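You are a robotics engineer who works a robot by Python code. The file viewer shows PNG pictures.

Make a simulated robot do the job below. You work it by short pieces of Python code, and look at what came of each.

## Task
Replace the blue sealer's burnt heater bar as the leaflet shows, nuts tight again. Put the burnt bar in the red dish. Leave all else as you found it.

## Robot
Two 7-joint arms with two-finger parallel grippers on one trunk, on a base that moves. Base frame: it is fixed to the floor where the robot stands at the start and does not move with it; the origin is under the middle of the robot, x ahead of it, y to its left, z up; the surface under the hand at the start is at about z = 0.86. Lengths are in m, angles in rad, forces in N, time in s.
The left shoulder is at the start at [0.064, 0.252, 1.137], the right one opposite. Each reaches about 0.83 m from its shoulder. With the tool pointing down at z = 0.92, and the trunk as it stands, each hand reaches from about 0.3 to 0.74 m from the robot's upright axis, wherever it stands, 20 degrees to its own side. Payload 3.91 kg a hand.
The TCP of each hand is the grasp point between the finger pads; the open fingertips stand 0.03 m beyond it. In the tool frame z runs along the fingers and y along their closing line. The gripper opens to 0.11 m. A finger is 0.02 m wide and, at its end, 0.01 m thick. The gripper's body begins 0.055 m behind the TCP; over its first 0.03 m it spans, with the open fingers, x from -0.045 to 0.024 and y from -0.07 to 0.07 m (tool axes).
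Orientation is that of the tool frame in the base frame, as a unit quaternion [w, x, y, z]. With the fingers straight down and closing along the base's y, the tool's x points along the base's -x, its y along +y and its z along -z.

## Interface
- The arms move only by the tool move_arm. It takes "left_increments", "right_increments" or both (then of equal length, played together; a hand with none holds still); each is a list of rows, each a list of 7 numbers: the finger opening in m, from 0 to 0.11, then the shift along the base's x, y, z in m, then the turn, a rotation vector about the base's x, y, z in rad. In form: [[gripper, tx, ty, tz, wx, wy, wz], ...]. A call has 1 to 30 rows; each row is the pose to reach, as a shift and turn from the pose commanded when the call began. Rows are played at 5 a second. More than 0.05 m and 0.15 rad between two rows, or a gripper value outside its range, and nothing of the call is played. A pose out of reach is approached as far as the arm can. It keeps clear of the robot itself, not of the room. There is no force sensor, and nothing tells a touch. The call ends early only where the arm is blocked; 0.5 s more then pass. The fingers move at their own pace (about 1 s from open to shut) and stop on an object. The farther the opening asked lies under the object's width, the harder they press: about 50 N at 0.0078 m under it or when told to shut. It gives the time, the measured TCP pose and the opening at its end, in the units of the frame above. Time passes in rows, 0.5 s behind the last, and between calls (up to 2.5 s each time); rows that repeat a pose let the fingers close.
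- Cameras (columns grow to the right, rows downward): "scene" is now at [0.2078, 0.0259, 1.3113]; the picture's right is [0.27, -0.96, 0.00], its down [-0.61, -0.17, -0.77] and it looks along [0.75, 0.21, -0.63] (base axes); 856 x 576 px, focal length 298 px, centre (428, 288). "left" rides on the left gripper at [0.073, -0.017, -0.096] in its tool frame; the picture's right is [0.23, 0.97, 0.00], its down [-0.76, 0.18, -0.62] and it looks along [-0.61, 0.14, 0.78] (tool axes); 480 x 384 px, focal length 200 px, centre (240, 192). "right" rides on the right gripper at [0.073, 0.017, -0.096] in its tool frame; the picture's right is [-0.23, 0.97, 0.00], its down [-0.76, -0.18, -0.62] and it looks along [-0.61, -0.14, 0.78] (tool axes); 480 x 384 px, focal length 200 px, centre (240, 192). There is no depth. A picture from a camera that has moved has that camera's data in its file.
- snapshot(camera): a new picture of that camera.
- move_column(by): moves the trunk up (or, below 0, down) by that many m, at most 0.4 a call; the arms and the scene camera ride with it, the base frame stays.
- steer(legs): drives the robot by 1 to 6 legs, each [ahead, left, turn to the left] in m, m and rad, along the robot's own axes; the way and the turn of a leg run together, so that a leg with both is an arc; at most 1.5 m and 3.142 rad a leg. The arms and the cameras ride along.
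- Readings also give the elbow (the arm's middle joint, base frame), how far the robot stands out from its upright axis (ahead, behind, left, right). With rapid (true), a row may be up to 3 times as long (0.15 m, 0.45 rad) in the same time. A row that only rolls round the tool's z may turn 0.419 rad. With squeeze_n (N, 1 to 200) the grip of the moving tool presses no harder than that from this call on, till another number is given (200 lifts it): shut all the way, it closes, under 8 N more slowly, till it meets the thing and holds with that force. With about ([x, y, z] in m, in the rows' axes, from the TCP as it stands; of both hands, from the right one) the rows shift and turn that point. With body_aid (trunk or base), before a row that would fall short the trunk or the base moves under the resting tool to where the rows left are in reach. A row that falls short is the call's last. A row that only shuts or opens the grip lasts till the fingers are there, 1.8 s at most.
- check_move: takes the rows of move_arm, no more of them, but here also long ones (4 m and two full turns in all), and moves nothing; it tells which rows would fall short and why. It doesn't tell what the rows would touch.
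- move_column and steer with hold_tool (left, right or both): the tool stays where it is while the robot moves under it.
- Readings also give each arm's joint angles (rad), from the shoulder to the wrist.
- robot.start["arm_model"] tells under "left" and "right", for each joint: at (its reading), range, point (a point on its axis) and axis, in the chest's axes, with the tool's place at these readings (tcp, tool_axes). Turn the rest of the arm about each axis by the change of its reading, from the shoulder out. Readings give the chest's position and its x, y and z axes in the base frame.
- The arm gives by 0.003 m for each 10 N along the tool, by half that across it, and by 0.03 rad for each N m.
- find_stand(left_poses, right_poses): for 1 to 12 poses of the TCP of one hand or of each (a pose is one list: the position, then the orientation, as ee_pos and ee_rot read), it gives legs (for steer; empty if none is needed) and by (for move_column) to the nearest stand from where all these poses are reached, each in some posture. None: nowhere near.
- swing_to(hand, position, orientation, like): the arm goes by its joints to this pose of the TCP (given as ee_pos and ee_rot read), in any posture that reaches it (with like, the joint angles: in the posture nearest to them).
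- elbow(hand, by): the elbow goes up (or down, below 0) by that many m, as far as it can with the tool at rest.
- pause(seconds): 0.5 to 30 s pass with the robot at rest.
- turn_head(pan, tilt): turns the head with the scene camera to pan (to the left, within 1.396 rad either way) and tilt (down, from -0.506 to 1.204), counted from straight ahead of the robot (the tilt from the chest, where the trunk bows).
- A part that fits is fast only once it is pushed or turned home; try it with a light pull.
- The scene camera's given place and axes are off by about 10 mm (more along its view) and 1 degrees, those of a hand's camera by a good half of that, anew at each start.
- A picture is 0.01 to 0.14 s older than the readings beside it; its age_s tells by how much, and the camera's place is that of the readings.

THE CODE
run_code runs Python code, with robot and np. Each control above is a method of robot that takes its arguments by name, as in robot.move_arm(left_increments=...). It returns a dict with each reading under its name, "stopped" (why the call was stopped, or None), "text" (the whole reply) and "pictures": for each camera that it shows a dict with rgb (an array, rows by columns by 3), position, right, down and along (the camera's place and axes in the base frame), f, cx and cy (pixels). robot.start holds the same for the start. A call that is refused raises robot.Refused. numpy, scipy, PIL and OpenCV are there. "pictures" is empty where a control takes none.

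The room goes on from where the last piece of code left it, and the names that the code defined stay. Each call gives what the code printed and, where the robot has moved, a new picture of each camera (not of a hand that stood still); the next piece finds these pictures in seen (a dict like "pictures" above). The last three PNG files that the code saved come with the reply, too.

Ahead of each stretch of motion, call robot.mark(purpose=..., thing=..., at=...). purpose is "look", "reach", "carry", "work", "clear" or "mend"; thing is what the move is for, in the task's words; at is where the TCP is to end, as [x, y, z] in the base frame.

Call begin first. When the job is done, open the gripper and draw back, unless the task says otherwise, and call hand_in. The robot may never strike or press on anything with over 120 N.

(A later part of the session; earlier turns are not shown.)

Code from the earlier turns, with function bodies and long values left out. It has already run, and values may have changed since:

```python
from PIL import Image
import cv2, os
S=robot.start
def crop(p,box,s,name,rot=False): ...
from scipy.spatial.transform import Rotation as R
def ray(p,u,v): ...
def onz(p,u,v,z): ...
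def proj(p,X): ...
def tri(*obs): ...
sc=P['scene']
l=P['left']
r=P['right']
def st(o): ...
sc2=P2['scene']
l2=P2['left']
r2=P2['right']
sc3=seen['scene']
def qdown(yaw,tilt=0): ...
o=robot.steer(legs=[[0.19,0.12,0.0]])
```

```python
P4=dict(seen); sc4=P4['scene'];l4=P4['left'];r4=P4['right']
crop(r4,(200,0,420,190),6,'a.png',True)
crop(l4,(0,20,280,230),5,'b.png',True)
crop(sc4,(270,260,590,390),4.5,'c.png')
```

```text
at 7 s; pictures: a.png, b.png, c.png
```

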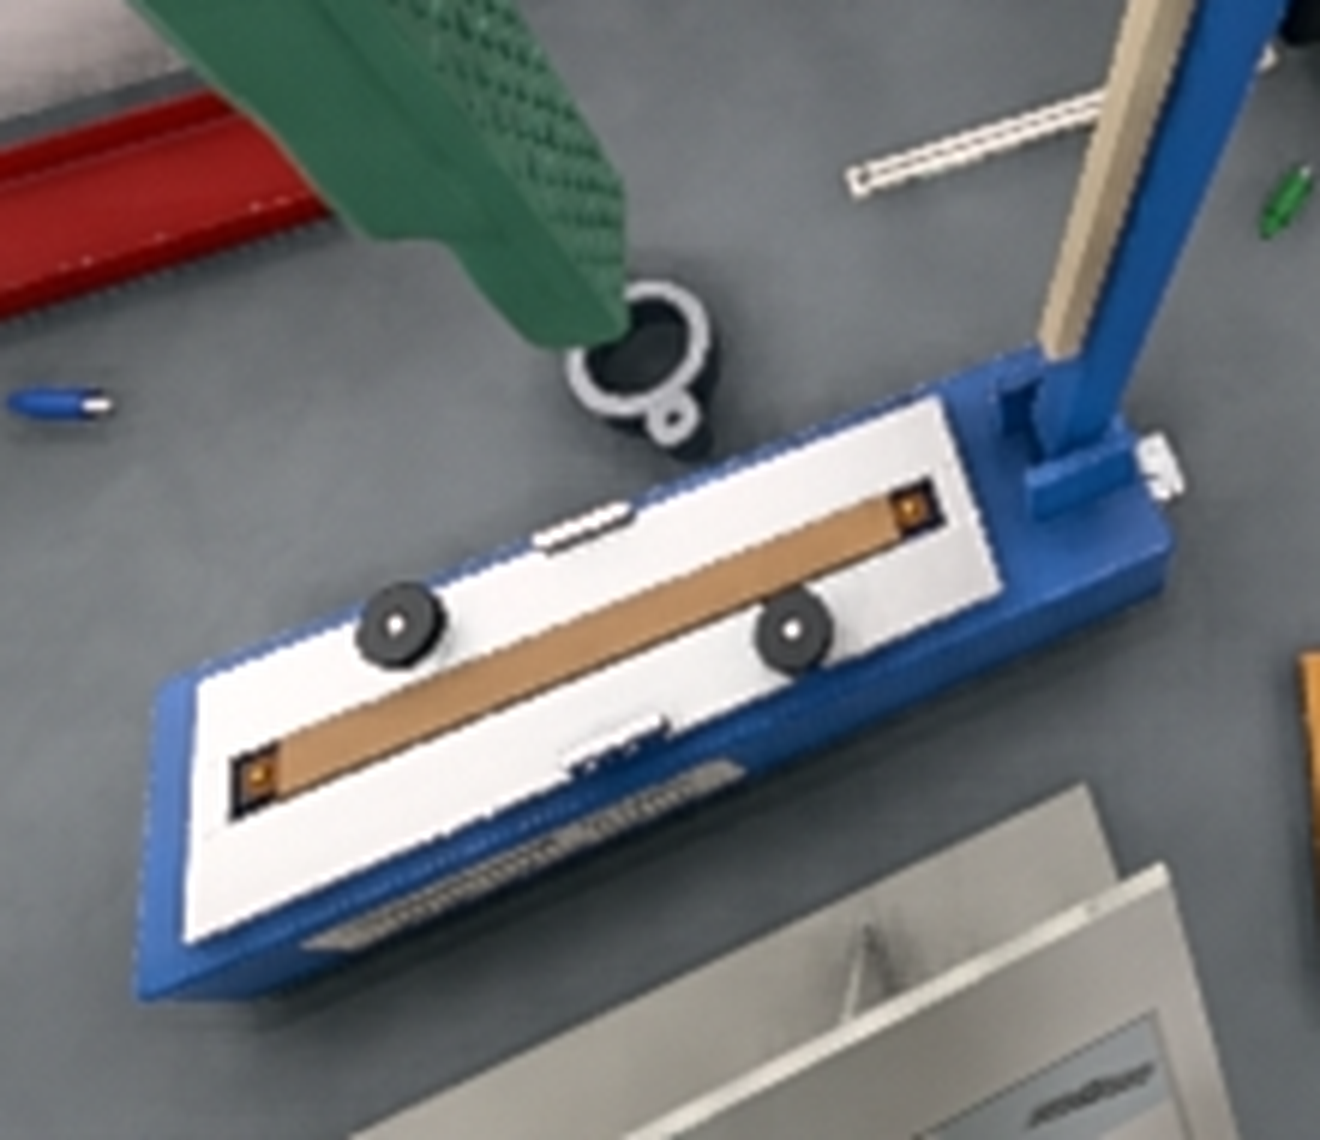

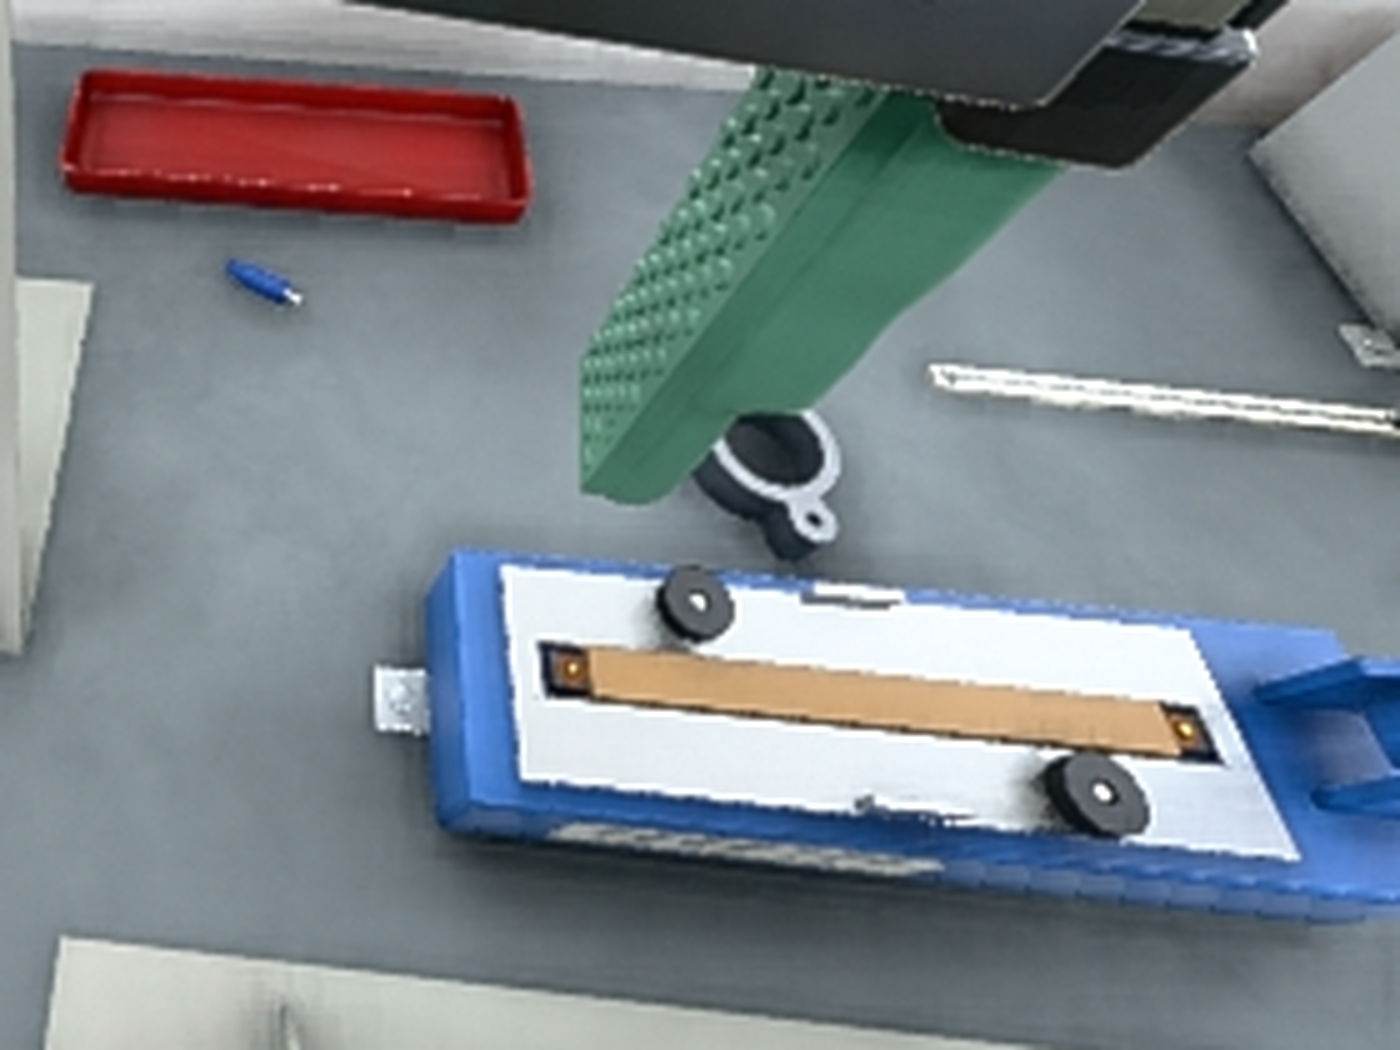

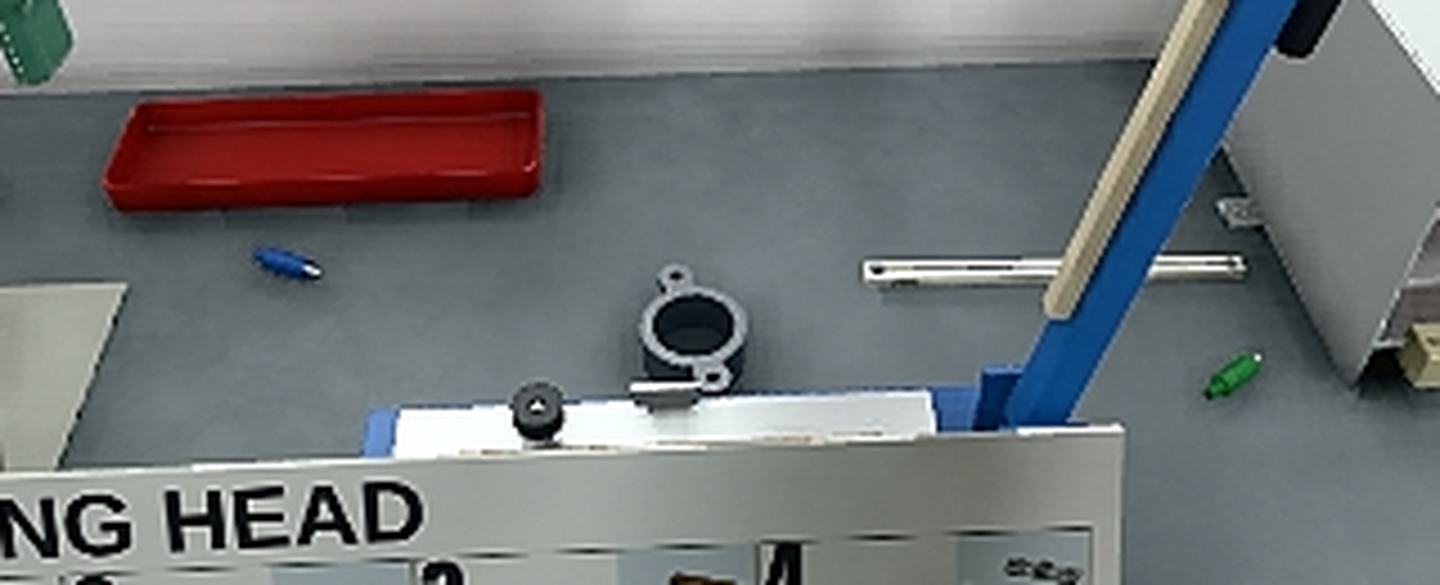

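```python
from scipy.optimize import least_squares
IM={'sc':('scene',sc),'l':('left',l),'r':('right',r),'sc2':('scene',sc2),'l2':('left',l2),'r2':('right',r2),'sc3':('scene',sc3),'sc4':('scene',sc4),'l4':('left',l4),'r4':('right',r4)}
OBS=[]
def add(name,**kw):
    for k,uv in kw.items(): OBS.append((name,k,float(uv[0]),float(uv[1])))
fr=lambda X,Y:(420-X/6,190-Y/6); fl=lambda X,Y:(280-X/5,230-Y/5); fs=lambda X,Y:(270+X/4.5,260+Y/4.5)
add('studA',r4=fr(395,624),l4=fl(698,601),sc4=fs(537,405))
add('studB',r4=fr(793,629),l4=fl(1102,792))
add('pinL',r4=fr(259,776),l4=fl(572,668))
add('pinR',r4=fr(912,509),l4=fl(1185,729))
add('fFL',r4=fr(197,682),l4=fl(501,566),sc4=fs(399,410))
add('fFR',r4=fr(938,396),l4=fl(1188,630),sc4=fs(929,393))
add('fNL',r4=fr(186,943),l4=fl(521,779))
add('fNR',r4=fr(1002,586),l4=fl(1299,858))
add('ringear',r4=fr(673,417),l4=fl(815,520),sc4=fs(713,377))
add('nbL',r4=fr(864,180),l4=fl(950,377),sc4=fs(877,270))
add('blueplug',r4=fr(97,404),l4=fl(293,297),sc4=fs(313,271),r2=(480-230/5,240-323/5),l2=(400-531/3.5,260-114/3.5))
add('green',r4=fr(1285,203),sc4=fs(1232,377),r2=(480-1098/5,240-202/5),sc2=(250+1283/4.5,230+370/4.5))
add('orange',sc=(470+214/3.5,100+980/3.5),r=(480-976/4.5,240-417/4.5),sc2=(250+1209/4.5,230+660/4.5),r2=(480-1101/5,240-555/5))
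add('lfBR',sc=(180+1169/4,220+955/4),sc2=(250+1006/4.5,230+914/4.5),l=(380-1195/3.5,260-793/3.5),l2=(400-1096/3.5,260-790/3.5))
add('lfBL',sc=(180+84/4,220+823/4),sc2=(250+102/4.5,230+812/4.5),l=(380-147/3.5,260-680/3.5),l2=(400-296/3.5,260-703/3.5))
add('lfTR',sc=(180+1241/4,220+109/4),sc2=(250+1063/4.5,230+237/4.5),l2=(400-1380/3.5,260-252/3.5),r4=fr(1165,876),sc4=fs(1122,430))
add('footFR',r4=fr(1086,784),r2=(480-888/5,240-544/5))
add('vpfoot',l4=fl(93,283),sc4=fs(127,284),l2=(400-420/3.5,260-110/3.5),r2=(480-25/5,240-386/5))
add('nbR',sc4=fs(1228,265),r2=(480-1097/5,240-110/5),sc2=(250+1303/4.5,230+290/4.5))
add('dishFL',l4=fl(85,72),sc4=fs(136,102))
add('dishFR',l4=fl(518,96),sc4=fs(541,90))
add('dishNL',l4=fl(62,168),sc4=fs(105,182))
add('dishNR',l4=fl(532,203),sc4=fs(543,170))
add('levertop',sc=(564,116),sc2=(538,188),sc4=(568,216))
CAL={c:np.zeros(6) for c in ('scene','left','right')}
def cal(p,c,x=None):
    x=CAL[c] if x is None else x
    M=np.array([p['right'],p['down'],p['along']]).T
    U,_,Vt=np.linalg.svd(M);M=U@Vt
    M2=M@R.from_rotvec(x[3:]).as_matrix()
    q=dict(p);q['position']=np.array(p['position'])+M@x[:3];q['right'],q['down'],q['along']=M2.T
    return q
def C(k): return cal(IM[k][1],IM[k][0])
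PT={}
def BA(extra=None,show=True,sig=0.6):
    names=sorted({o[0] for o in OBS}); cams=['scene','left','right']
    X0=[PT[n] if n in PT else tri(*[(C(k),u,v) for m,k,u,v in OBS if m==n])[0] for n in names]
    x0=np.r_[np.concatenate([CAL[c] for c in cams]),np.ravel(X0)]
    ix={n:i for i,n in enumerate(names)}
    def f(x):
        cs={c:x[6*i:6*i+6] for i,c in enumerate(cams)};X=x[18:].reshape(-1,3)
        cp={k:cal(p,c,cs[c]) for k,(c,p) in IM.items()}
        res=[(proj(cp[k],X[ix[n]])-[u,v])/sig for n,k,u,v in OBS]
        res+= [cs['scene']/np.r_[.007,.007,.012,[.012]*3],cs['left']/np.r_[.004,.004,.006,[.007]*3],cs['right']/np.r_[.004,.004,.006,[.007]*3]]
        if extra: res.append(np.array(extra({n:X[ix[n]] for n in names},cs)))
        return np.concatenate(res)
    s=least_squares(f,x0,loss='soft_l1')
    for i,c in enumerate(cams): CAL[c]=s.x[6*i:6*i+6]
    for n in names: PT[n]=s.x[18:].reshape(-1,3)[ix[n]]
    if show:
        print(CAL)
        for n in names: print(n,PT[n],[(k,np.round(proj(C(k),PT[n])-[u,v],1).tolist()) for m,k,u,v in OBS if m==n])
BA()
```

```text
{'scene': array([ 0.0069, -0.0019, -0.0097,  0.0124,  0.0055,  0.0017]), 'left': array([-0.0069, -0.0052,  0.0041,  0.0155, -0.0035, -0.0065]), 'right': array([ 0.0019,  0.0008, -0.0027,  0.0103, -0.0064,  0.0072])}
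blueplug [0.8083 0.4074 0.8699] [('r4', [0.5, -0.0]), ('l4', [-0.1, 0.4]), ('sc4', [-0.1, -0.3]), ('r2', [-0.4, -0.4]), ('l2', [-0.3, -0.4])]
dishFL [0.9131 0.5522 0.8996] [('l4', [-0.1, 0.1]), ('sc4', [-0.1, 0.1])]
dishFR [0.9675 0.3008 0.8854] [('l4', [-0.0, 0.1]), ('sc4', [-0.0, 0.1])]
dishNL [0.8468 0.5454 0.8916] [('l4', [-0.1, 0.2]), ('sc4', [-0.1, 0.2])]
dishNR [0.898  0.2873 0.8754] [('l4', [-0.2, 0.7]), ('sc4', [-0.2, 0.8])]
fFL [0.6683 0.3072 0.9317] [('r4', [0.0, -0.1]), ('l4', [-0.0, 0.1]), ('sc4', [0.0, 0.1])]
fFR [0.7049 0.0564 0.9284] [('r4', [0.1, 0.1]), ('l4', [-0.1, 0.1]), ('sc4', [-0.1, 0.2])]
fNL [0.5975 0.2971 0.9314] [('r4', [0.1, 0.2]), ('l4', [0.0, -0.2])]
fNR [0.6347 0.0458 0.9275] [('r4', [-0.0, -0.1]), ('l4', [-0.0, 0.0])]
footFR [0.5765 0.0306 0.8745] [('r4', [0.1, -0.1]), ('r2', [-0.1, 0.1])]
green [ 0.7777 -0.1156  0.8711] [('r4', [0.3, 0.1]), ('sc4', [0.1, 0.2]), ('r2', [-0.4, -0.4]), ('sc2', [-0.1, -0.6])]
levertop [ 0.6965 -0.0392  1.2495] [('sc', [-0.8, 0.2]), ('sc2', [0.9, -1.6]), ('sc4', [0.2, 0.2])]
lfBL [0.3318 0.4147 0.8636] [('sc', [0.4, 0.2]), ('sc2', [-0.2, -0.4]), ('l', [0.0, 0.4]), ('l2', [0.2, -1.7])]
lfBR [0.3935 0.0028 0.8641] [('sc', [-0.1, 0.4]), ('sc2', [-0.0, 0.0]), ('l', [-0.9, 0.8]), ('l2', [1.1, -0.2])]
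lfTR [0.5412 0.0257 1.1239] [('sc', [0.6, -0.3]), ('sc2', [0.6, -0.8]), ('l2', [0.4, -0.7]), ('r4', [-0.0, -0.2]), ('sc4', [-0.3, -0.2])]
nbL [0.8407 0.0763 0.8661] [('r4', [0.3, 0.3]), ('l4', [-0.2, 0.2]), ('sc4', [0.0, 0.9])]
nbR [ 0.8655 -0.1303  0.8685] [('sc4', [-0.2, 0.1]), ('r2', [-0.4, -0.2]), ('sc2', [-0.0, -0.4])]
orange [ 0.5403 -0.0756  0.877 ] [('sc', [-0.1, 0.2]), ('r', [-0.1, 0.8]), ('sc2', [-0.4, -0.4]), ('r2', [-0.7, -1.2])]
pinL [0.6358 0.2816 0.935 ] [('r4', [0.1, 0.3]), ('l4', [0.0, -0.3])]
pinR [0.6665 0.0719 0.9311] [('r4', [0.1, 0.2]), ('l4', [0.0, -0.2])]
ringear [0.7371 0.1642 0.8873] [('r4', [0.1, 0.0]), ('l4', [-0.1, 0.2]), ('sc4', [-0.1, 0.3])]
studA [0.6671 0.2399 0.945 ] [('r4', [-0.0, 0.1]), ('l4', [-0.1, 0.1]), ('sc4', [-0.2, 0.2])]
studB [0.6355 0.1146 0.9427] [('r4', [0.1, 0.2]), ('l4', [0.0, -0.1])]
vpfoot [0.7935 0.5141 0.8653] [('l4', [0.1, -0.1]), ('sc4', [0.5, -0.7]), ('l2', [0.2, -0.4]), ('r2', [0.1, -0.2])]
at 7 s; pictures: none, as the robot has not moved
```

```python
O=(PT['pinL']+PT['pinR'])/2; O[2]=0
d=PT['pinL']-PT['pinR'];YAW=np.arctan2(-d[0],d[1]);print(O,YAW)
U=np.array([np.cos(YAW),np.sin(YAW),0]);W=np.array([-np.sin(YAW),np.cos(YAW),0]);Z=np.array([0,0,1.])
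def B(u,w,z): return O+u*U+w*W+z*Z
def UW(X): X=np.array(X);return np.array([(X-O)@U,(X-O)@W,X[2]])
def top(p,z,ur,wr,res=0.0005,grid=0.05,name=None):
    us=np.arange(ur[1],ur[0],-res)-res/2;ws=np.arange(wr[1],wr[0],-res)-res/2
    X=O+us[:,None,None]*U+ws[None,:,None]*W+z*Z
    uv=(proj(p,X)-0.5).astype(np.float32)
    im=cv2.remap(p['rgb'],uv[...,0],uv[...,1],cv2.INTER_CUBIC)
    if grid:
        for u in np.arange(np.ceil(ur[0]/grid)*grid,ur[1],grid):
            y=int(round((ur[1]-u)/res));cv2.line(im,(0,y),(12,y),(255,255,0),1);cv2.putText(im,'%.3f'%u,(14,y+4),0,0.4,(255,255,0),1)
            for w in np.arange(np.ceil(wr[0]/grid)*grid,wr[1],grid):
                x=int(round((wr[1]-w)/res));cv2.drawMarker(im,(x,y),(255,0,255),cv2.MARKER_CROSS,5,1)
        for w in np.arange(np.ceil(wr[0]/grid)*grid,wr[1],grid):
            x=int(round((wr[1]-w)/res));cv2.putText(im,'%.3f'%w,(x-18,12),0,0.4,(255,255,0),1)
    if name: Image.fromarray(im).save(name)
    return im
top(C('sc4'),0.862,(-0.35,0.45),(-0.5,0.55),0.0008,name='a.png')
top(C('l4'),0.862,(-0.25,0.45),(-0.4,0.55),0.0008,name='b.png')
def onu(p,u_,v_,uu):
    o,d=ray(p,u_,v_);t=(uu-(o-O)@U)/(d@U);return UW(o+d*t)
for n,uv in dict(padbot=fs(1045,300),padtop=(546,239),levtopL=(560,216),levtopR=(575,216),handle=(587,224),levbot=fs(1010,420)).items(): print(n,onu(C('sc4'),*uv,-0.008))
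for n in PT: print(n,UW(PT[n]))
print('vp TR',UW(tri((C('sc4'),256,249),(C('sc2'),314,201),(C('l4'),278,239))[0]),tri((C('sc4'),256,249),(C('l4'),278,239)), 'vpBR',UW(onz(C('l4'),276,99,.862)))
print('shelf',[UW(onz(C('sc4'),*uv,.862)) for uv in [(571,346),(541,292)]],UW(tri((C('sc4'),595,292),(C('sc3'),579,77),(C('sc2'),570,265),(C('r4'),182,163))[0]))
```

```text
[0.6512 0.1767 0.    ] 0.14530583577284512
padbot [-0.008  -0.1541  1.043 ]
padtop [-0.008  -0.1865  1.226 ]
levtopL [-0.008  -0.1963  1.2615]
levtopR [-0.008  -0.2171  1.261 ]
handle [-0.008  -0.2381  1.2484]
levbot [-0.008  -0.1515  0.9645]
blueplug [0.1889 0.2055 0.8699]
dishFL [0.3135 0.3336 0.8996]
dishFR [0.3309 0.0769 0.8854]
dishNL [0.2469 0.3364 0.8916]
dishNR [0.2603 0.0737 0.8754]
fFL [0.0358 0.1266 0.9317]
fFR [ 0.0357 -0.1269  0.9284]
fNL [-0.0357  0.1269  0.9314]
fNR [-0.0353 -0.1271  0.9275]
footFR [-0.095  -0.1338  0.8745]
green [ 0.0829 -0.3076  0.8711]
levertop [ 0.0136 -0.2203  1.2495]
lfBL [-0.2815  0.2817  0.8636]
lfBR [-0.2801 -0.1348  0.8641]
lfTR [-0.1306 -0.1335  1.1239]
nbL [ 0.173  -0.1268  0.8661]
nbR [ 0.1677 -0.3349  0.8685]
orange [-0.1462 -0.2336  0.877 ]
pinL [-0.      0.1059  0.935 ]
pinR [-0.     -0.1059  0.9311]
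ringear [ 0.0832 -0.0249  0.8873]
studA [0.025  0.0602 0.945 ]
studB [-0.0245 -0.0592  0.9427]
vpfoot [0.1897 0.3132 0.8653]
vp TR [0.1194 0.2976 1.1455] (array([0.7435, 0.5021, 1.128 ]), [array([-0.1,  0.3]), array([-0.2,  0.4])]) vpBR [0.0034 0.3159 0.862 ]
shelf [array([ 0.0805, -0.3771,  0.862 ]), array([ 0.2824, -0.3711,  0.862 ])] [-0.0053 -0.3086  1.0903]
at 7 s; pictures: a.png, b.png
```

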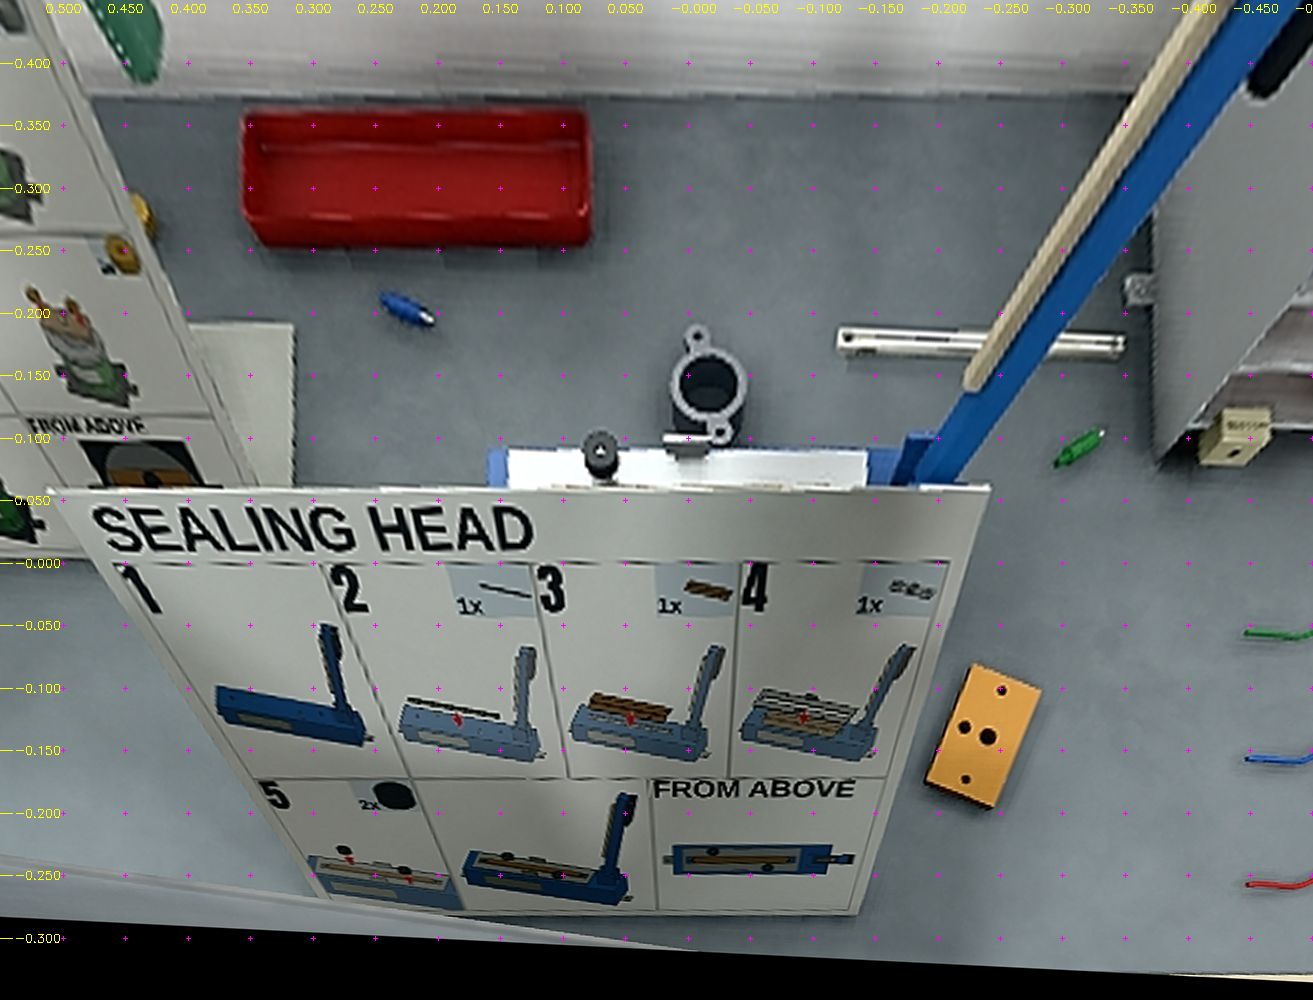

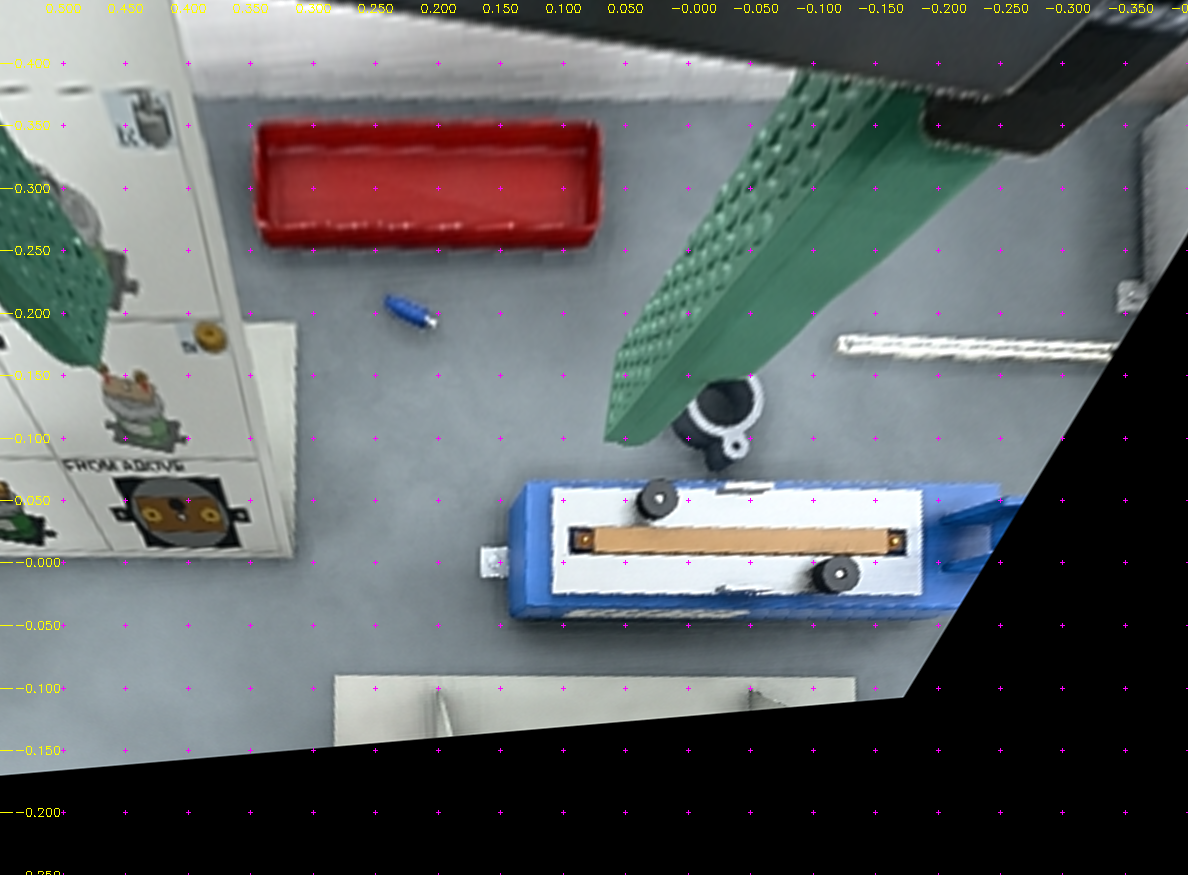

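```python
AM=S['arm_model']
def q2R(q): return R.from_quat([q[1],q[2],q[3],q[0]]).as_matrix()
def R2q(M): x,y,z,w=R.from_matrix(M).as_quat();return [float(w),float(x),float(y),float(z)]
def rod(a,t):
    K=np.array([[0,-a[2],a[1]],[a[2],0,-a[0]],[-a[1],a[0],0]]);return np.eye(3)+np.sin(t)*K+(1-np.cos(t))*K@K
_A={h:(np.array(AM[h]['at']),np.array(AM[h]['point']),np.array([np.array(a)/np.linalg.norm(a) for a in AM[h]['axis']]),np.array(AM[h]['tcp']),np.array(AM[h]['tool_axes']).T,np.array(AM[h]['range'])) for h in('left','right')}
def chest_of(o): return np.array(o['chest position']),np.array(o['chest axes']).T
def fk(h,q,ch):
    at,pt,ax,tcp,ta,rg=_A[h];M=ch[1].copy();t=ch[0].copy();ps=[];axs=[]
    for i in range(7):
        ps.append(M@pt[i]+t);axs.append(M@ax[i])
        Ri=rod(ax[i],q[i]-at[i]);t=t+M@(pt[i]-Ri@pt[i]);M=M@Ri
    return M@tcp+t,M@ta,np.array(ps),np.array(axs)
last=o=robot.pause(seconds=0.5) if False else None
cur={'chest position':[0.1743,0.1225,1.2625],'chest axes':[[0.9924,0.0,-0.1229],[0.0,1.0,0.0002],[0.1229,-0.0002,0.9924]]}
ch=chest_of(cur)
qL=[-0.37,2.419,0.599,1.852,2.258,-1.323,0.653];qR=[1.901,0.394,-1.201,1.585,-1.354,2.007,-1.866]
for h,q in(('left',qL),('right',qR)):
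    p,M,ps,axs=fk(h,q,ch);print(p,R2q(M));print(ps)
ch2=(np.array([-0.0145,-0.0002,1.2614]),np.array([[0.992,-0.0001,-0.1261],[0.0001,1.0,-0.0001],[0.1261,0.0001,0.992]]).T)
im=np.ascontiguousarray(sc2['rgb'].copy());c=C('sc2')
for h,q in(('left',[-0.37,2.419,0.599,1.85,2.257,-1.321,0.654]),('right',[1.899,0.394,-1.203,1.585,-1.356,2.005,-1.868])):
    p,M,ps,axs=fk(h,q,ch2)
    a=ps[4];b=ps[5]
    for X,rad in [(b,0.045),(b+(a-b)/np.linalg.norm(a-b)*0.06,0.04),(b+(a-b)/np.linalg.norm(a-b)*0.12,0.05),(b+(a-b)/np.linalg.norm(a-b)*0.18,0.055),(p-M[:,2]*0.11,0.045)]:
        d=X-c['position'];d/=np.linalg.norm(d);e1=np.cross(d,Z);e1/=np.linalg.norm(e1);e2=np.cross(d,e1)
        pts=proj(c,np.array([X+rad*(np.cos(t)*e1+np.sin(t)*e2) for t in np.linspace(0,6.28,40)]))
        cv2.polylines(im,[pts.astype(np.int32)],True,(255,0,0),1)
crop(im,(0,0,856,320),1.8,'a.png')
o=robot.check_move(left_increments=[[0.05,0.05,-0.1,0,0,0,0]]);print(o)
```

```text
[0.5944 0.4165 1.2318] [0.0015889121278617516, 0.0006451144680513228, 0.9999983207400002, 0.0006462992747866832]
[[0.1941 0.3045 1.2601]
 [0.1941 0.3745 1.2601]
 [0.2297 0.4405 1.3261]
 [0.3395 0.5818 1.4781]
 [0.4329 0.5394 1.4726]
 [0.5937 0.4162 1.4218]
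 [0.5939 0.4163 1.3667]]
[0.6115 0.0239 1.2824] [0.0008590935758400472, 7.381174584698023e-05, 0.9999990930262982, 0.0010346287427160873]
[[ 0.1941 -0.0595  1.26  ]
 [ 0.1941 -0.1295  1.26  ]
 [ 0.2844 -0.1679  1.279 ]
 [ 0.5032 -0.2314  1.336 ]
 [ 0.5563 -0.1574  1.3836]
 [ 0.6112  0.0235  1.4724]
 [ 0.6113  0.0236  1.4173]]
{'stopped': None, 'text': 'every row is in reach', 'every row is in reach': '', 'pictures': {}}
at 7 s; pictures: scene, a.png
```

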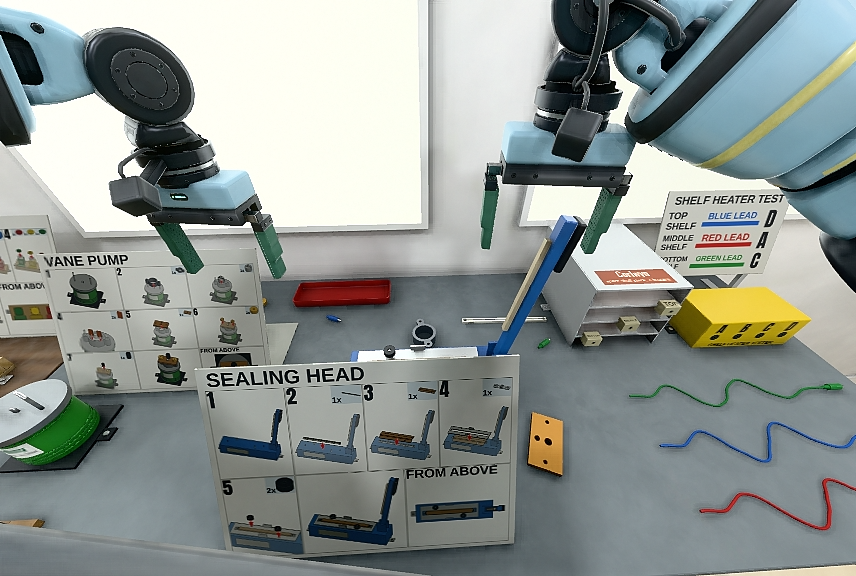

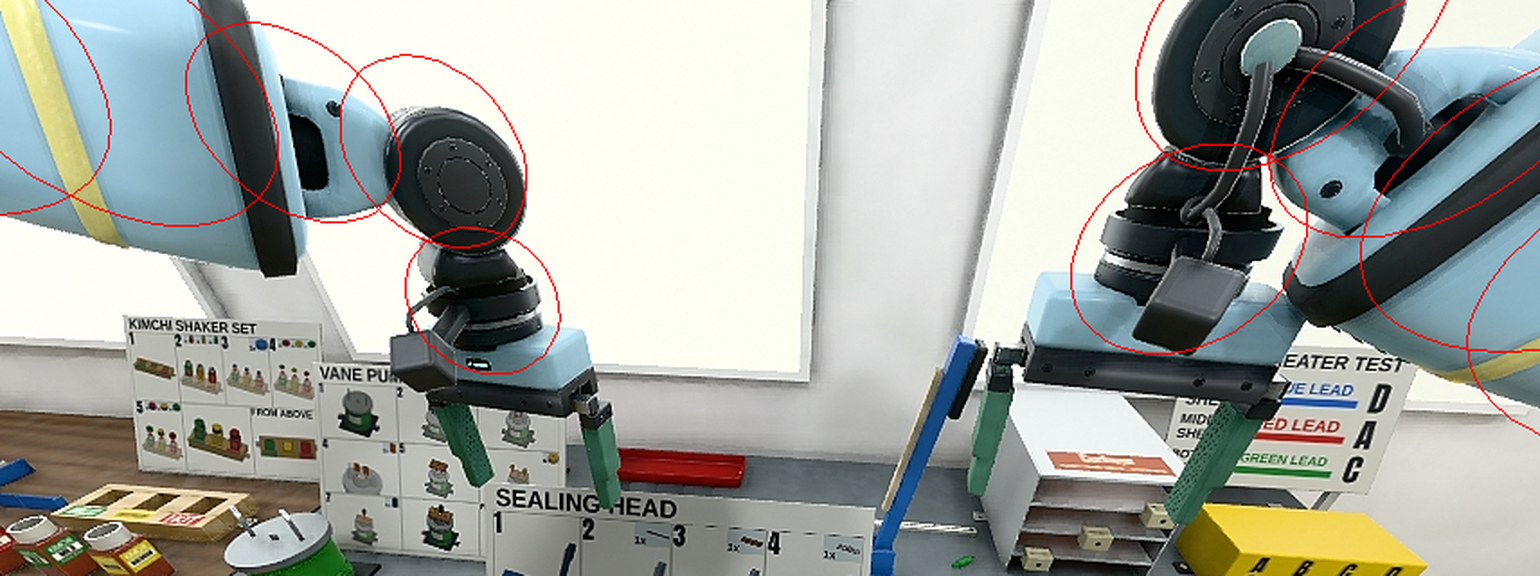

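```python
def quadpts(a,b,c,n=25,m=16):
    a,b,c=[B(*x) for x in(a,b,c)]
    return np.array([a+(b-a)*s+(c-a)*t for s in np.linspace(0,1,n) for t in np.linspace(0,1,m)])
OB={'leaf':quadpts((-0.128,-0.136,1.126),(-0.128,0.285,1.126),(-0.28,-0.136,0.862),43,16),
 'lever':np.vstack([quadpts((-0.01,-0.154,1.04),(0.01,-0.154,1.04),(-0.01,-0.187,1.226),3,20),quadpts((-0.01,-0.15,0.95),(0.01,-0.15,0.95),(-0.01,-0.197,1.262),3,30),quadpts((-0.01,-0.17,0.95),(0.01,-0.17,0.95),(-0.01,-0.24,1.255),3,30)]),
 'vane':quadpts((0.15,0.313,1.13),(0.15,0.75,1.13),(0.003,0.313,0.862),25,20),
 'shelf':quadpts((0.08,-0.372,1.04),(0.3,-0.372,1.04),(0.08,-0.372,0.86),20,15),
 'wall':quadpts((0.373,-0.4,0.86),(0.373,0.5,0.86),(0.373,-0.4,1.3),60,30)}
def segd(P,a,b):
    t=np.clip((P-a)@(b-a)/((b-a)@(b-a)),0,1);return np.linalg.norm(P-(a+t[:,None]*(b-a)),axis=1)
def cyld(P,a,b,r):
    L=np.linalg.norm(b-a);e=(b-a)/L;s=(P-a)@e;rad=np.linalg.norm(P-a-s[:,None]*e,axis=1)
    ds=np.maximum(-s,s-L);dr=rad-r
    return np.where((ds<0)&(dr<0),np.maximum(ds,dr),np.hypot(np.maximum(ds,0),np.maximum(dr,0)))
def boxd(Pl,lo,hi):
    d=np.maximum(np.array(lo)-Pl,Pl-np.array(hi));return np.linalg.norm(np.maximum(d,0),axis=1)+np.minimum(d.max(1),0)
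def handclear(h,p,M,Pn):
    Pl=(Pn-p)@M;sy=-1 if h=='left' else 1
    return {'body':boxd(Pl,[-0.045,-0.07,-0.1],[0.024,0.07,-0.055]).min(),
      'cam':(np.linalg.norm(Pl-[0.081,sy*0.019,-0.106],axis=1)-0.033).min(),
      'wrist':(segd(Pl,np.array([0,0,-0.1]),np.array([0,0,-0.19]))-0.048).min()}
def clear(h,q,ch,hand=True):
    p,M,ps,axs=fk(h,q,ch);e=(ps[4]-ps[5]);e/=np.linalg.norm(e);out={}
    el=ps[5]+e*0.30
    for n,Pn in OB.items():
        out[n,'upper']=(segd(Pn,ps[1],ps[3])-0.07).min()
        out[n,'fore']=min(cyld(Pn,ps[5]+e*0.07,el,0.07).min(),(segd(Pn,ps[5],el)-0.04).min())
        if hand:
            for k,v in handclear(h,p,M,Pn).items(): out[n,k]=v
    k=min(out,key=out.get);return round(float(out[k]),3),k
def ik(h,p,M,ch,q0,it=60,dq_null=None):
    q=np.array(q0,float);rg=_A[h][5]
    for i in range(it):
        pp,MM,ps,axs=fk(h,q,ch)
        e=np.r_[p-pp,R.from_matrix(M@MM.T).as_rotvec()*0.3]
        if np.linalg.norm(e)<2e-4: return q,True
        J=np.vstack([np.cross(axs,pp-ps).T,axs.T*0.3])
        dq=J.T@np.linalg.solve(J@J.T+1e-4*np.eye(6),e)
        dq*=min(1,0.4/np.abs(dq).max())
        q=np.clip(q+dq,rg[:,0]+0.02,rg[:,1]-0.02)
    return q,False
def family(h,p,M,ch,q0,step=0.12,n=14):
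    q,ok=ik(h,p,M,ch,q0)
    if not ok: return []
    out=[q]
    for sg in(1,-1):
        qq=q.copy();prev=None
        for i in range(n):
            pp,MM,ps,axs=fk(h,qq,ch);J=np.vstack([np.cross(axs,pp-ps).T,axs.T]);v=np.linalg.svd(J)[2][-1]
            v=v*sg*np.sign(v[np.argmax(np.abs(v))]) if prev is None else v*np.sign(v@prev)
            prev=v;q2,ok=ik(h,p,M,ch,qq+v*step,15)
            if not ok or np.linalg.norm(q2-qq)<step*0.3: break
            qq=q2;out.append(qq)
    return out
def TM(psi,tu=0,tw=0):
    # tool down; psi=0: camera (tool x) toward -U; psi=-pi/2: camera toward +W; tu: fingers lean toward +U
    return R.from_rotvec(-W*tu).as_matrix()@R.from_rotvec(U*tw).as_matrix()@R.from_euler('z',YAW+psi).as_matrix()@np.diag([-1.,1,-1])
def stand(x,y,hd):
    Rz=R.from_euler('z',hd).as_matrix();return np.array([x,y,0])+Rz@np.array([-0.0159,0,1.2625]),Rz@ch[1]
print(UW([0.1902,0.1223,0]),TM(-np.pi/2)[:,0],TM(-np.pi/2,0.3)[:,2])
keys={'nutA':(B(.025,.06,.963),TM(-np.pi/2)),'nutB':(B(-.025,-.06,.963),TM(-np.pi/2)),'mid':(B(0,0,.955),TM(-np.pi/2)),'frame':(B(.11,.165,.895),TM(-np.pi/2)),'cover':(B(.21,.05,.892),TM(-np.pi/2)),'dish':(B(.28,.205,.9),TM(-np.pi/2,0.2)),'new':(B(.171,-.231,.892),TM(-np.pi/2)),'new2':(B(.171,-.2,.892),TM(-np.pi/2))}
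import time;t0=time.time()
for w_,hd in [(0.0,0.0),(-0.12,-0.45),(-0.12,-0.7),(-0.2,-0.45),(-0.2,-0.7),(-0.28,-0.45),(-0.28,-0.7)]:
    b=B(-0.462,w_,0);c_=stand(b[0],b[1],hd);print('stand',w_,hd,b,UW(fk('left',qL,c_)[2][1]))
    for n,(p,M) in keys.items():
        f=family('left',p,M,c_,qL,0.2,8)
        if not f: print('  ',n,'none');continue
        cs=[clear('left',q,c_,False) for q in f];i=max(range(len(f)),key=lambda i:cs[i][0])
        print('  ',n,cs[i],np.round(f[i],2),'first',cs[0][0])
print(time.time()-t0)
```

```text
[-0.464   0.0129  0.    ] [-0.1448  0.9895  0.    ] [ 0.2924  0.0428 -0.9553]
stand 0.0 0.0 [0.194  0.1099 0.    ] [-0.4216  0.2488  1.2601]
   nutA none
   nutB none
   mid none
   frame none
   cover none
   dish none
   new none
   new2 none
stand -0.12 -0.45 [ 0.2114 -0.0089  0.    ] [-0.3174  0.0864  1.2601]
   nutA (0.111, ('leaf', 'fore')) [-0.58  2.49 -0.22  2.14  1.92 -0.34 -0.39] first 0.081
   nutB (0.067, ('leaf', 'fore')) [-0.86  2.33  0.43  2.2   1.52 -0.79  0.2 ] first 0.067
   mid (0.089, ('leaf', 'fore')) [-0.69  2.44  0.04  2.19  1.62 -0.5   0.02] first 0.077
   frame (0.089, ('vane', 'fore')) [-0.82  2.33 -0.3   1.7   2.63 -0.33 -1.33] first 0.058
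   cover none
   dish none
   new none
   new2 none
stand -0.12 -0.7 [ 0.2114 -0.0089  0.    ] [-0.2708  0.0442  1.2601]
   nutA (0.116, ('leaf', 'fore')) [-0.45  2.49 -0.7   2.31  1.49 -0.05  0.01] first 0.099
   nutB (0.067, ('leaf', 'fore')) [-0.5   1.88  0.06  2.4   1.3  -0.99  0.3 ] first 0.067
   mid (0.09, ('leaf', 'fore')) [-0.49  2.44 -0.44  2.37  1.17 -0.26  0.47] first 0.086
   frame (0.091, ('vane', 'fore')) [-0.47  2.13 -0.8   1.84  2.71 -0.21 -1.49] first 0.069
   cover (0.047, ('leaf', 'upper')) [ 0.91  1.49 -1.28  1.48  1.56 -1.08 -0.74] first 0.001
   dish (0.044, ('vane', 'fore')) [-0.66  1.88 -0.4   1.18  2.57 -0.5  -1.53] first 0.015
   new none
   new2 none
stand -0.2 -0.45 [ 0.223 -0.088  0.   ] [-0.3174  0.0064  1.2601]
   nutA (0.018, ('leaf', 'fore')) [-1.12  1.39  0.93  2.13  1.35 -1.34 -0.55] first -0.059
   nutB (0.067, ('leaf', 'fore')) [-0.63  2.12  0.14  2.3   1.42 -0.8   0.06] first 0.061
   mid (0.089, ('leaf', 'fore')) [-0.53  2.38 -0.27  2.23  1.61 -0.38 -0.16] first 0.05
   frame (0.028, ('leaf', 'fore')) [-1.13  1.48  0.74  1.6   1.52 -1.06 -1.  ] first -0.014
   cover none
   dish none
   new none
   new2 none
stand -0.2 -0.7 [ 0.223 -0.088  0.   ] [-0.2708 -0.0358  1.2601]
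   nutA (0.115, ('leaf', 'fore')) [-0.13  2.31 -1.03  2.26  1.79 -0.16 -0.59] first 0.095
   nutB (0.067, ('leaf', 'fore')) [ 0.08  2.   -0.71  2.47  1.24 -0.77  0.16] first 0.067
   mid (0.089, ('leaf', 'fore')) [ 0.11  2.12 -0.95  2.37  1.3  -0.53 -0.05] first 0.082
   frame (0.1, ('vane', 'fore')) [-0.22  2.02 -1.09  1.71  2.82 -0.3  -1.79] first 0.085
   cover (0.095, ('leaf', 'upper')) [-0.72  2.06 -0.42  1.45  2.64 -0.51 -1.39] first 0.069
   dish (0.054, ('vane', 'fore')) [-0.56  1.75 -0.51  0.98  2.69 -0.61 -1.8 ] first 0.041
   new none
   new2 (0.069, ('lever', 'fore')) [-1.13  2.18  0.48  1.53  1.87 -0.77 -0.4 ] first 0.069
stand -0.28 -0.45 [ 0.2346 -0.1672  0.    ] [-0.3174 -0.0736  1.2601]
   nutA (-0.008, ('leaf', 'fore')) [-1.13  1.18  1.02  2.05  1.34 -1.4  -0.83] first -0.063
   nutB (0.067, ('leaf', 'fore')) [-0.29  2.13 -0.36  2.32  1.43 -0.63 -0.14] first 0.044
   mid (-0.006, ('leaf', 'fore')) [-1.12  1.27  0.92  2.2   1.29 -1.36 -0.59] first -0.066
   frame (0.008, ('leaf', 'fore')) [-1.13  1.38  0.78  1.45  1.57 -1.09 -1.26] first -0.054
   cover none
   dish none
   new none
   new2 none
stand -0.28 -0.7 [ 0.2346 -0.1672  0.    ] [-0.2708 -0.1158  1.2601]
   nutA (-0.036, ('leaf', 'fore')) [-1.13  0.69  1.16  2.14  1.26 -1.53 -0.98] first -0.068
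   nutB (0.067, ('leaf', 'fore')) [ 0.34  2.14 -1.18  2.45  1.23 -0.58 -0.08] first 0.067
   mid (0.09, ('leaf', 'fore')) [-0.01  2.27 -1.17  2.3   1.38 -0.17 -0.28] first 0.079
   frame (0.106, ('vane', 'fore')) [ 0.56  1.94 -1.68  1.53  2.4  -0.52 -1.67] first 0.103
   cover (0.093, ('leaf', 'upper')) [-0.63  1.98 -0.61  1.34  2.84 -0.55 -1.7 ] first 0.078
   dish (0.046, ('leaf', 'upper')) [ 1.46  1.51 -2.55  0.59  2.82 -0.83 -2.06] first 0.043
   new (0.057, ('lever', 'fore')) [-1.13  1.98  0.55  1.6   1.72 -0.85 -0.41] first 0.056
   new2 (0.064, ('lever', 'fore')) [-1.07  1.9   0.5   1.63  1.68 -0.86 -0.45] first 0.063
3.6009504795074463
at 7 s; pictures: none, as the robot has not moved
```

```python
def ang(a,x,y):
    x=x-a*(a@x);y=y-a*(a@y);return np.arctan2(a@np.cross(x,y),x@y)
def three(a1,a2,a3,Rm):
    # Rm = rod(a1,t1) rod(a2,t2) rod(a3,t3)
    y=Rm@a3;c=a1@a2
    al=(c*(a2@a3)-a1@y)/(c*c-1);be=(c*(a1@y)-a2@a3)/(c*c-1);n=np.cross(a1,a2)
    g2=(1-al*al-be*be-2*al*be*c)/(n@n)
    if g2<-1e-6: return []
    out=[]
    for sg in(1,-1):
        z_=al*a1+be*a2+sg*np.sqrt(max(g2,0))*n
        t2=ang(a2,a3,z_);t1=ang(a1,z_,y);v=np.cross(a3,a2);t3=ang(a3,v,(rod(a1,t1)@rod(a2,t2)).T@Rm@v);out.append((t1,t2,t3))
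    return out
def wrapto(q,lo,hi):
    q=(q-(lo+hi)/2+np.pi)%(2*np.pi)-np.pi+(lo+hi)/2;return q
def ikc(h,p,M,ch,phi,marg=0.03):
    at,pt,ax,tcp,ta,rg=_A[h];Mc=ch[1].T@M;pc=ch[1].T@(p-ch[0]);Rall=Mc@ta.T
    sh=pt[1];wr=pc+Rall@(pt[5]-tcp);D=np.linalg.norm(wr-sh)
    a=ax[3];x=pt[5]-pt[3];y=sh-pt[3];xp=x-a*(a@x);yp=y-a*(a@y);d2=D*D-(a@(x-y))**2
    cs=(xp@xp+yp@yp-d2)/(2*np.linalg.norm(xp)*np.linalg.norm(yp))
    if abs(cs)>1: return []
    t0=ang(a,x,y);out=[]
    for t4 in(t0+np.arccos(cs),t0-np.arccos(cs)):
        q4=wrapto(at[3]+t4,*rg[3])
        if not rg[3,0]+0.25<q4<rg[3,1]-marg: continue
        R4=rod(a,t4);w0=pt[3]+R4@x-sh;e1=w0/np.linalg.norm(w0);e2=(pt[3]-sh)-e1*(e1@(pt[3]-sh));e2/=np.linalg.norm(e2)
        f1=(wr-sh)/D;up=ch[1].T@Z;f2=up-f1*(f1@up);f2/=np.linalg.norm(f2);f2=rod(f1,-phi if h=='left' else phi)@f2
        Rs=np.c_[f1,f2,np.cross(f1,f2)]@np.c_[e1,e2,np.cross(e1,e2)].T
        for s3 in three(ax[0],ax[1],ax[2],Rs):
            for w3 in three(ax[4],ax[5],ax[6],(Rs@R4).T@Rall):
                q=wrapto(at+np.r_[s3,t4,w3],rg[:,0],rg[:,1])
                if np.all(q>rg[:,0]+marg)and np.all(q<rg[:,1]-marg): out.append(q)
    return out
def swivel(h,q,ch):
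    p,M,ps,axs=fk(h,q,ch);f1=ps[5]-ps[1];f1/=np.linalg.norm(f1);a=ang(f1,Z,ps[3]-ps[1]);return -a if h=='left' else a
print(swivel('left',qL,ch),swivel('right',qR,ch))
keys['dish0']=(B(.275,.205,.9),TM(-np.pi/2,0.35))
for w_,hd in [(0.013,0.0),(-0.12,-0.45),(-0.2,-0.45),(-0.2,-0.6),(-0.2,-0.8),(-0.15,-0.8)]:
    b=B(-0.462,w_,0);c_=stand(b[0],b[1],hd);print('stand',w_,hd,b,UW(fk('left',qL,c_)[2][1]))
    for n,(p,M) in keys.items():
        s=''
        for phi in(0,0.3,0.6,0.9,1.2):
            f=[q for q in ikc('left',p,M,c_,phi) if q[5]<0]
            s+=' | '+(f"{clear('left',f[0],c_,False)[0]:.3f} {np.round(f[0],1).tolist()}" if f and phi in(0.3,0.6) else f"{clear('left',f[0],c_,False)[0]:.3f}" if f else '-')
        print('  ',n,s)
```

```text
0.9378048045453391 1.7728333793402584
stand 0.013 0.0 [0.1921 0.1227 0.    ] [-0.4216  0.2618  1.2601]
   nutA  | - | - | - | 0.079 | 0.070
   nutB  | - | - | 0.050 [2.1, -0.1, -2.5, 1.4, 2.3, -0.8, -0.3] | 0.046 | 0.040
   mid  | - | - | 0.061 [2.1, -0.0, -2.5, 1.5, 2.2, -0.8, -0.4] | 0.059 | 0.054
   frame  | - | - | - | 0.059 | 0.041
   cover  | - | - | - | - | -
   dish  | - | - | - | - | -
   new  | - | - | - | - | -
   new2  | - | - | - | - | -
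   dish0  | - | - | - | - | -
stand -0.12 -0.45 [ 0.2114 -0.0089  0.    ] [-0.3174  0.0864  1.2601]
   nutA  | - | 0.111 [-0.6, 2.5, -0.2, 2.1, 2.0, -0.3, -0.4] | 0.102 [-0.5, 2.3, -0.1, 2.1, 1.7, -0.6, -0.3] | 0.089 | 0.077
   nutB  | - | - | 0.067 [-0.8, 2.5, 0.2, 2.2, 1.6, -0.6, 0.2] | 0.067 | 0.061
   mid  | - | - | 0.089 [-0.7, 2.4, 0.1, 2.2, 1.6, -0.6, 0.0] | 0.078 | 0.066
   frame  | - | 0.082 [-0.8, 2.2, -0.2, 1.7, 2.3, -0.4, -1.1] | 0.070 [-0.7, 2.0, -0.1, 1.7, 1.9, -0.6, -0.8] | 0.060 | 0.048
   cover  | - | - | - | 0.064 | 0.039
   dish  | - | - | - | 0.016 | 0.007
   new  | - | - | - | 0.032 | 0.028
   new2  | - | - | - | 0.051 | 0.034
   dish0  | - | 0.037 [-1.1, 2.2, 0.0, 1.1, 2.6, -0.3, -1.5] | - | 0.011 | 0.004
stand -0.2 -0.45 [ 0.223 -0.088  0.   ] [-0.3174  0.0064  1.2601]
   nutA  | - | 0.106 [-0.4, 2.4, -0.5, 2.1, 2.0, -0.3, -0.7] | 0.092 [-0.3, 2.1, -0.5, 2.1, 1.7, -0.6, -0.5] | 0.078 | 0.057
   nutB  | - | - | 0.067 [-0.6, 2.3, -0.0, 2.3, 1.5, -0.6, 0.1] | 0.066 | 0.049
   mid  | - | 0.089 [-0.6, 2.5, -0.3, 2.2, 1.7, -0.3, -0.2] | 0.083 [-0.5, 2.2, -0.2, 2.2, 1.5, -0.6, -0.2] | 0.067 | 0.053
   frame  | - | 0.093 [-0.7, 2.1, -0.4, 1.6, 2.4, -0.4, -1.4] | 0.081 [-0.5, 1.9, -0.4, 1.6, 2.0, -0.6, -1.1] | 0.073 | 0.028
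   cover  | - | 0.092 [-1.1, 2.3, 0.0, 1.2, 2.7, -0.7, -1.4] | - | 0.064 | 0.037
   dish  | - | - | - | 0.037 | 0.020
   new  | - | - | - | 0.040 | 0.039
   new2  | - | - | - | 0.054 | 0.041
   dish0  | - | - | - | 0.030 | 0.023
stand -0.2 -0.6 [ 0.223 -0.088  0.   ] [-0.2882 -0.0175  1.2601]
   nutA  | - | 0.110 [-0.2, 2.3, -0.8, 2.2, 1.8, -0.3, -0.6] | 0.094 [0.2, 2.1, -0.9, 2.2, 1.6, -0.6, -0.5] | 0.078 | 0.055
   nutB  | - | 0.066 [-0.5, 2.5, -0.3, 2.4, 1.2, -0.3, 0.4] | 0.067 [-0.4, 2.2, -0.3, 2.4, 1.3, -0.6, 0.2] | 0.067 | 0.050
   mid  | - | 0.089 [-0.4, 2.3, -0.6, 2.3, 1.4, -0.3, 0.0] | 0.086 [-0.1, 2.1, -0.6, 2.3, 1.4, -0.6, -0.1] | 0.068 | 0.052
   frame  | - | 0.091 [2.9, 1.2, 2.3, 1.7, 2.4, -0.4, -1.4] | 0.081 [0.3, 1.9, -1.1, 1.7, 1.9, -0.6, -1.1] | 0.074 | 0.028
   cover  | - | 0.095 [-0.9, 2.1, -0.2, 1.4, 2.6, -0.6, -1.3] | 0.087 [-0.9, 2.0, 0.0, 1.4, 2.2, -0.7, -1.1] | 0.070 | 0.043
   dish  | - | 0.056 [-1.0, 1.9, -0.1, 0.9, 2.8, -0.6, -1.8] | 0.045 [-1.1, 1.8, 0.2, 0.9, 2.4, -0.7, -1.6] | 0.035 | 0.029
   new  | - | - | - | 0.055 | 0.047
   new2  | - | - | - | 0.065 | 0.048
   dish0  | 0.060 | - | 0.037 [-0.6, 1.7, -0.3, 1.1, 2.3, -0.5, -1.5] | 0.029 | 0.023
stand -0.2 -0.8 [ 0.223 -0.088  0.   ] [-0.2554 -0.0557  1.2601]
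   nutA  | - | 0.111 [0.3, 2.3, -1.4, 2.3, 1.6, -0.3, -0.5] | 0.092 [0.7, 2.2, -1.6, 2.3, 1.5, -0.6, -0.5] | 0.075 | 0.048
   nutB  | - | - | - | - | -
   mid  | 0.089 | 0.089 [0.0, 2.2, -1.1, 2.4, 1.1, -0.3, 0.2] | 0.085 [0.5, 2.1, -1.3, 2.4, 1.2, -0.6, -0.1] | 0.064 | 0.046
   frame  | - | 0.093 [0.5, 2.0, -1.7, 1.7, 2.3, -0.4, -1.4] | 0.084 [1.0, 2.0, -1.9, 1.7, 1.9, -0.6, -1.2] | 0.075 | 0.024
   cover  | - | 0.093 [2.7, 1.2, 2.4, 1.5, 2.5, -0.5, -1.3] | 0.087 [0.1, 1.8, -1.0, 1.5, 2.1, -0.7, -1.1] | 0.073 | 0.048
   dish  | - | 0.059 [0.1, 1.7, -1.3, 1.0, 2.8, -0.6, -1.9] | 0.048 [1.0, 1.7, -1.9, 1.0, 2.4, -0.7, -1.7] | 0.038 | 0.032
   new  | - | 0.041 [-1.0, 2.4, -0.0, 1.6, 2.5, -0.5, -0.7] | 0.061 [-1.0, 2.2, 0.2, 1.6, 2.0, -0.6, -0.4] | - | 0.054
   new2  | - | 0.054 [-0.9, 2.4, -0.1, 1.6, 2.4, -0.4, -0.7] | 0.070 [-0.9, 2.2, 0.1, 1.6, 2.0, -0.6, -0.4] | 0.074 | 0.054
   dish0  | 0.064 | - | 0.039 [1.0, 1.8, -1.9, 1.2, 2.3, -0.4, -1.6] | 0.031 | 0.027
stand -0.15 -0.8 [ 0.2157 -0.0386  0.    ] [-0.2554 -0.0057  1.2601]
   nutA  | 0.114 | 0.114 [0.1, 2.3, -1.1, 2.3, 1.4, -0.3, -0.2] | 0.101 [0.5, 2.2, -1.3, 2.3, 1.4, -0.6, -0.3] | 0.084 | 0.063
   nutB  | - | - | - | - | -
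   mid  | 0.089 | 0.089 [-0.2, 2.3, -0.8, 2.4, 1.0, -0.3, 0.4] | 0.089 [0.2, 2.1, -1.0, 2.4, 1.2, -0.6, 0.1] | 0.076 | 0.059
   frame  | - | 0.084 [0.3, 2.0, -1.4, 1.8, 2.2, -0.3, -1.2] | 0.074 [0.8, 2.0, -1.7, 1.8, 1.8, -0.6, -0.9] | 0.067 | 0.037
   cover  | - | 0.093 [-0.6, 2.0, -0.5, 1.5, 2.5, -0.5, -1.2] | 0.087 [-0.3, 1.8, -0.6, 1.5, 2.1, -0.6, -0.9] | 0.074 | 0.050
   dish  | - | 0.053 [-0.2, 1.8, -1.0, 1.2, 2.7, -0.5, -1.8] | 0.038 [0.6, 1.7, -1.5, 1.2, 2.3, -0.6, -1.5] | 0.024 | 0.014
   new  | - | 0.040 [-1.0, 2.5, 0.1, 1.5, 2.5, -0.5, -0.6] | 0.061 [-1.1, 2.3, 0.3, 1.5, 2.1, -0.7, -0.4] | 0.070 | 0.053
   new2  | - | 0.054 [-1.0, 2.5, 0.0, 1.5, 2.5, -0.5, -0.7] | 0.071 [-1.0, 2.3, 0.3, 1.5, 2.1, -0.6, -0.4] | - | 0.053
   dish0  | 0.058 | 0.043 [0.1, 1.8, -1.2, 1.3, 2.7, -0.2, -1.8] | 0.030 [0.8, 1.8, -1.7, 1.3, 2.1, -0.4, -1.3] | 0.019 | 0.013
at 7 s; pictures: none, as the robot has not moved
```

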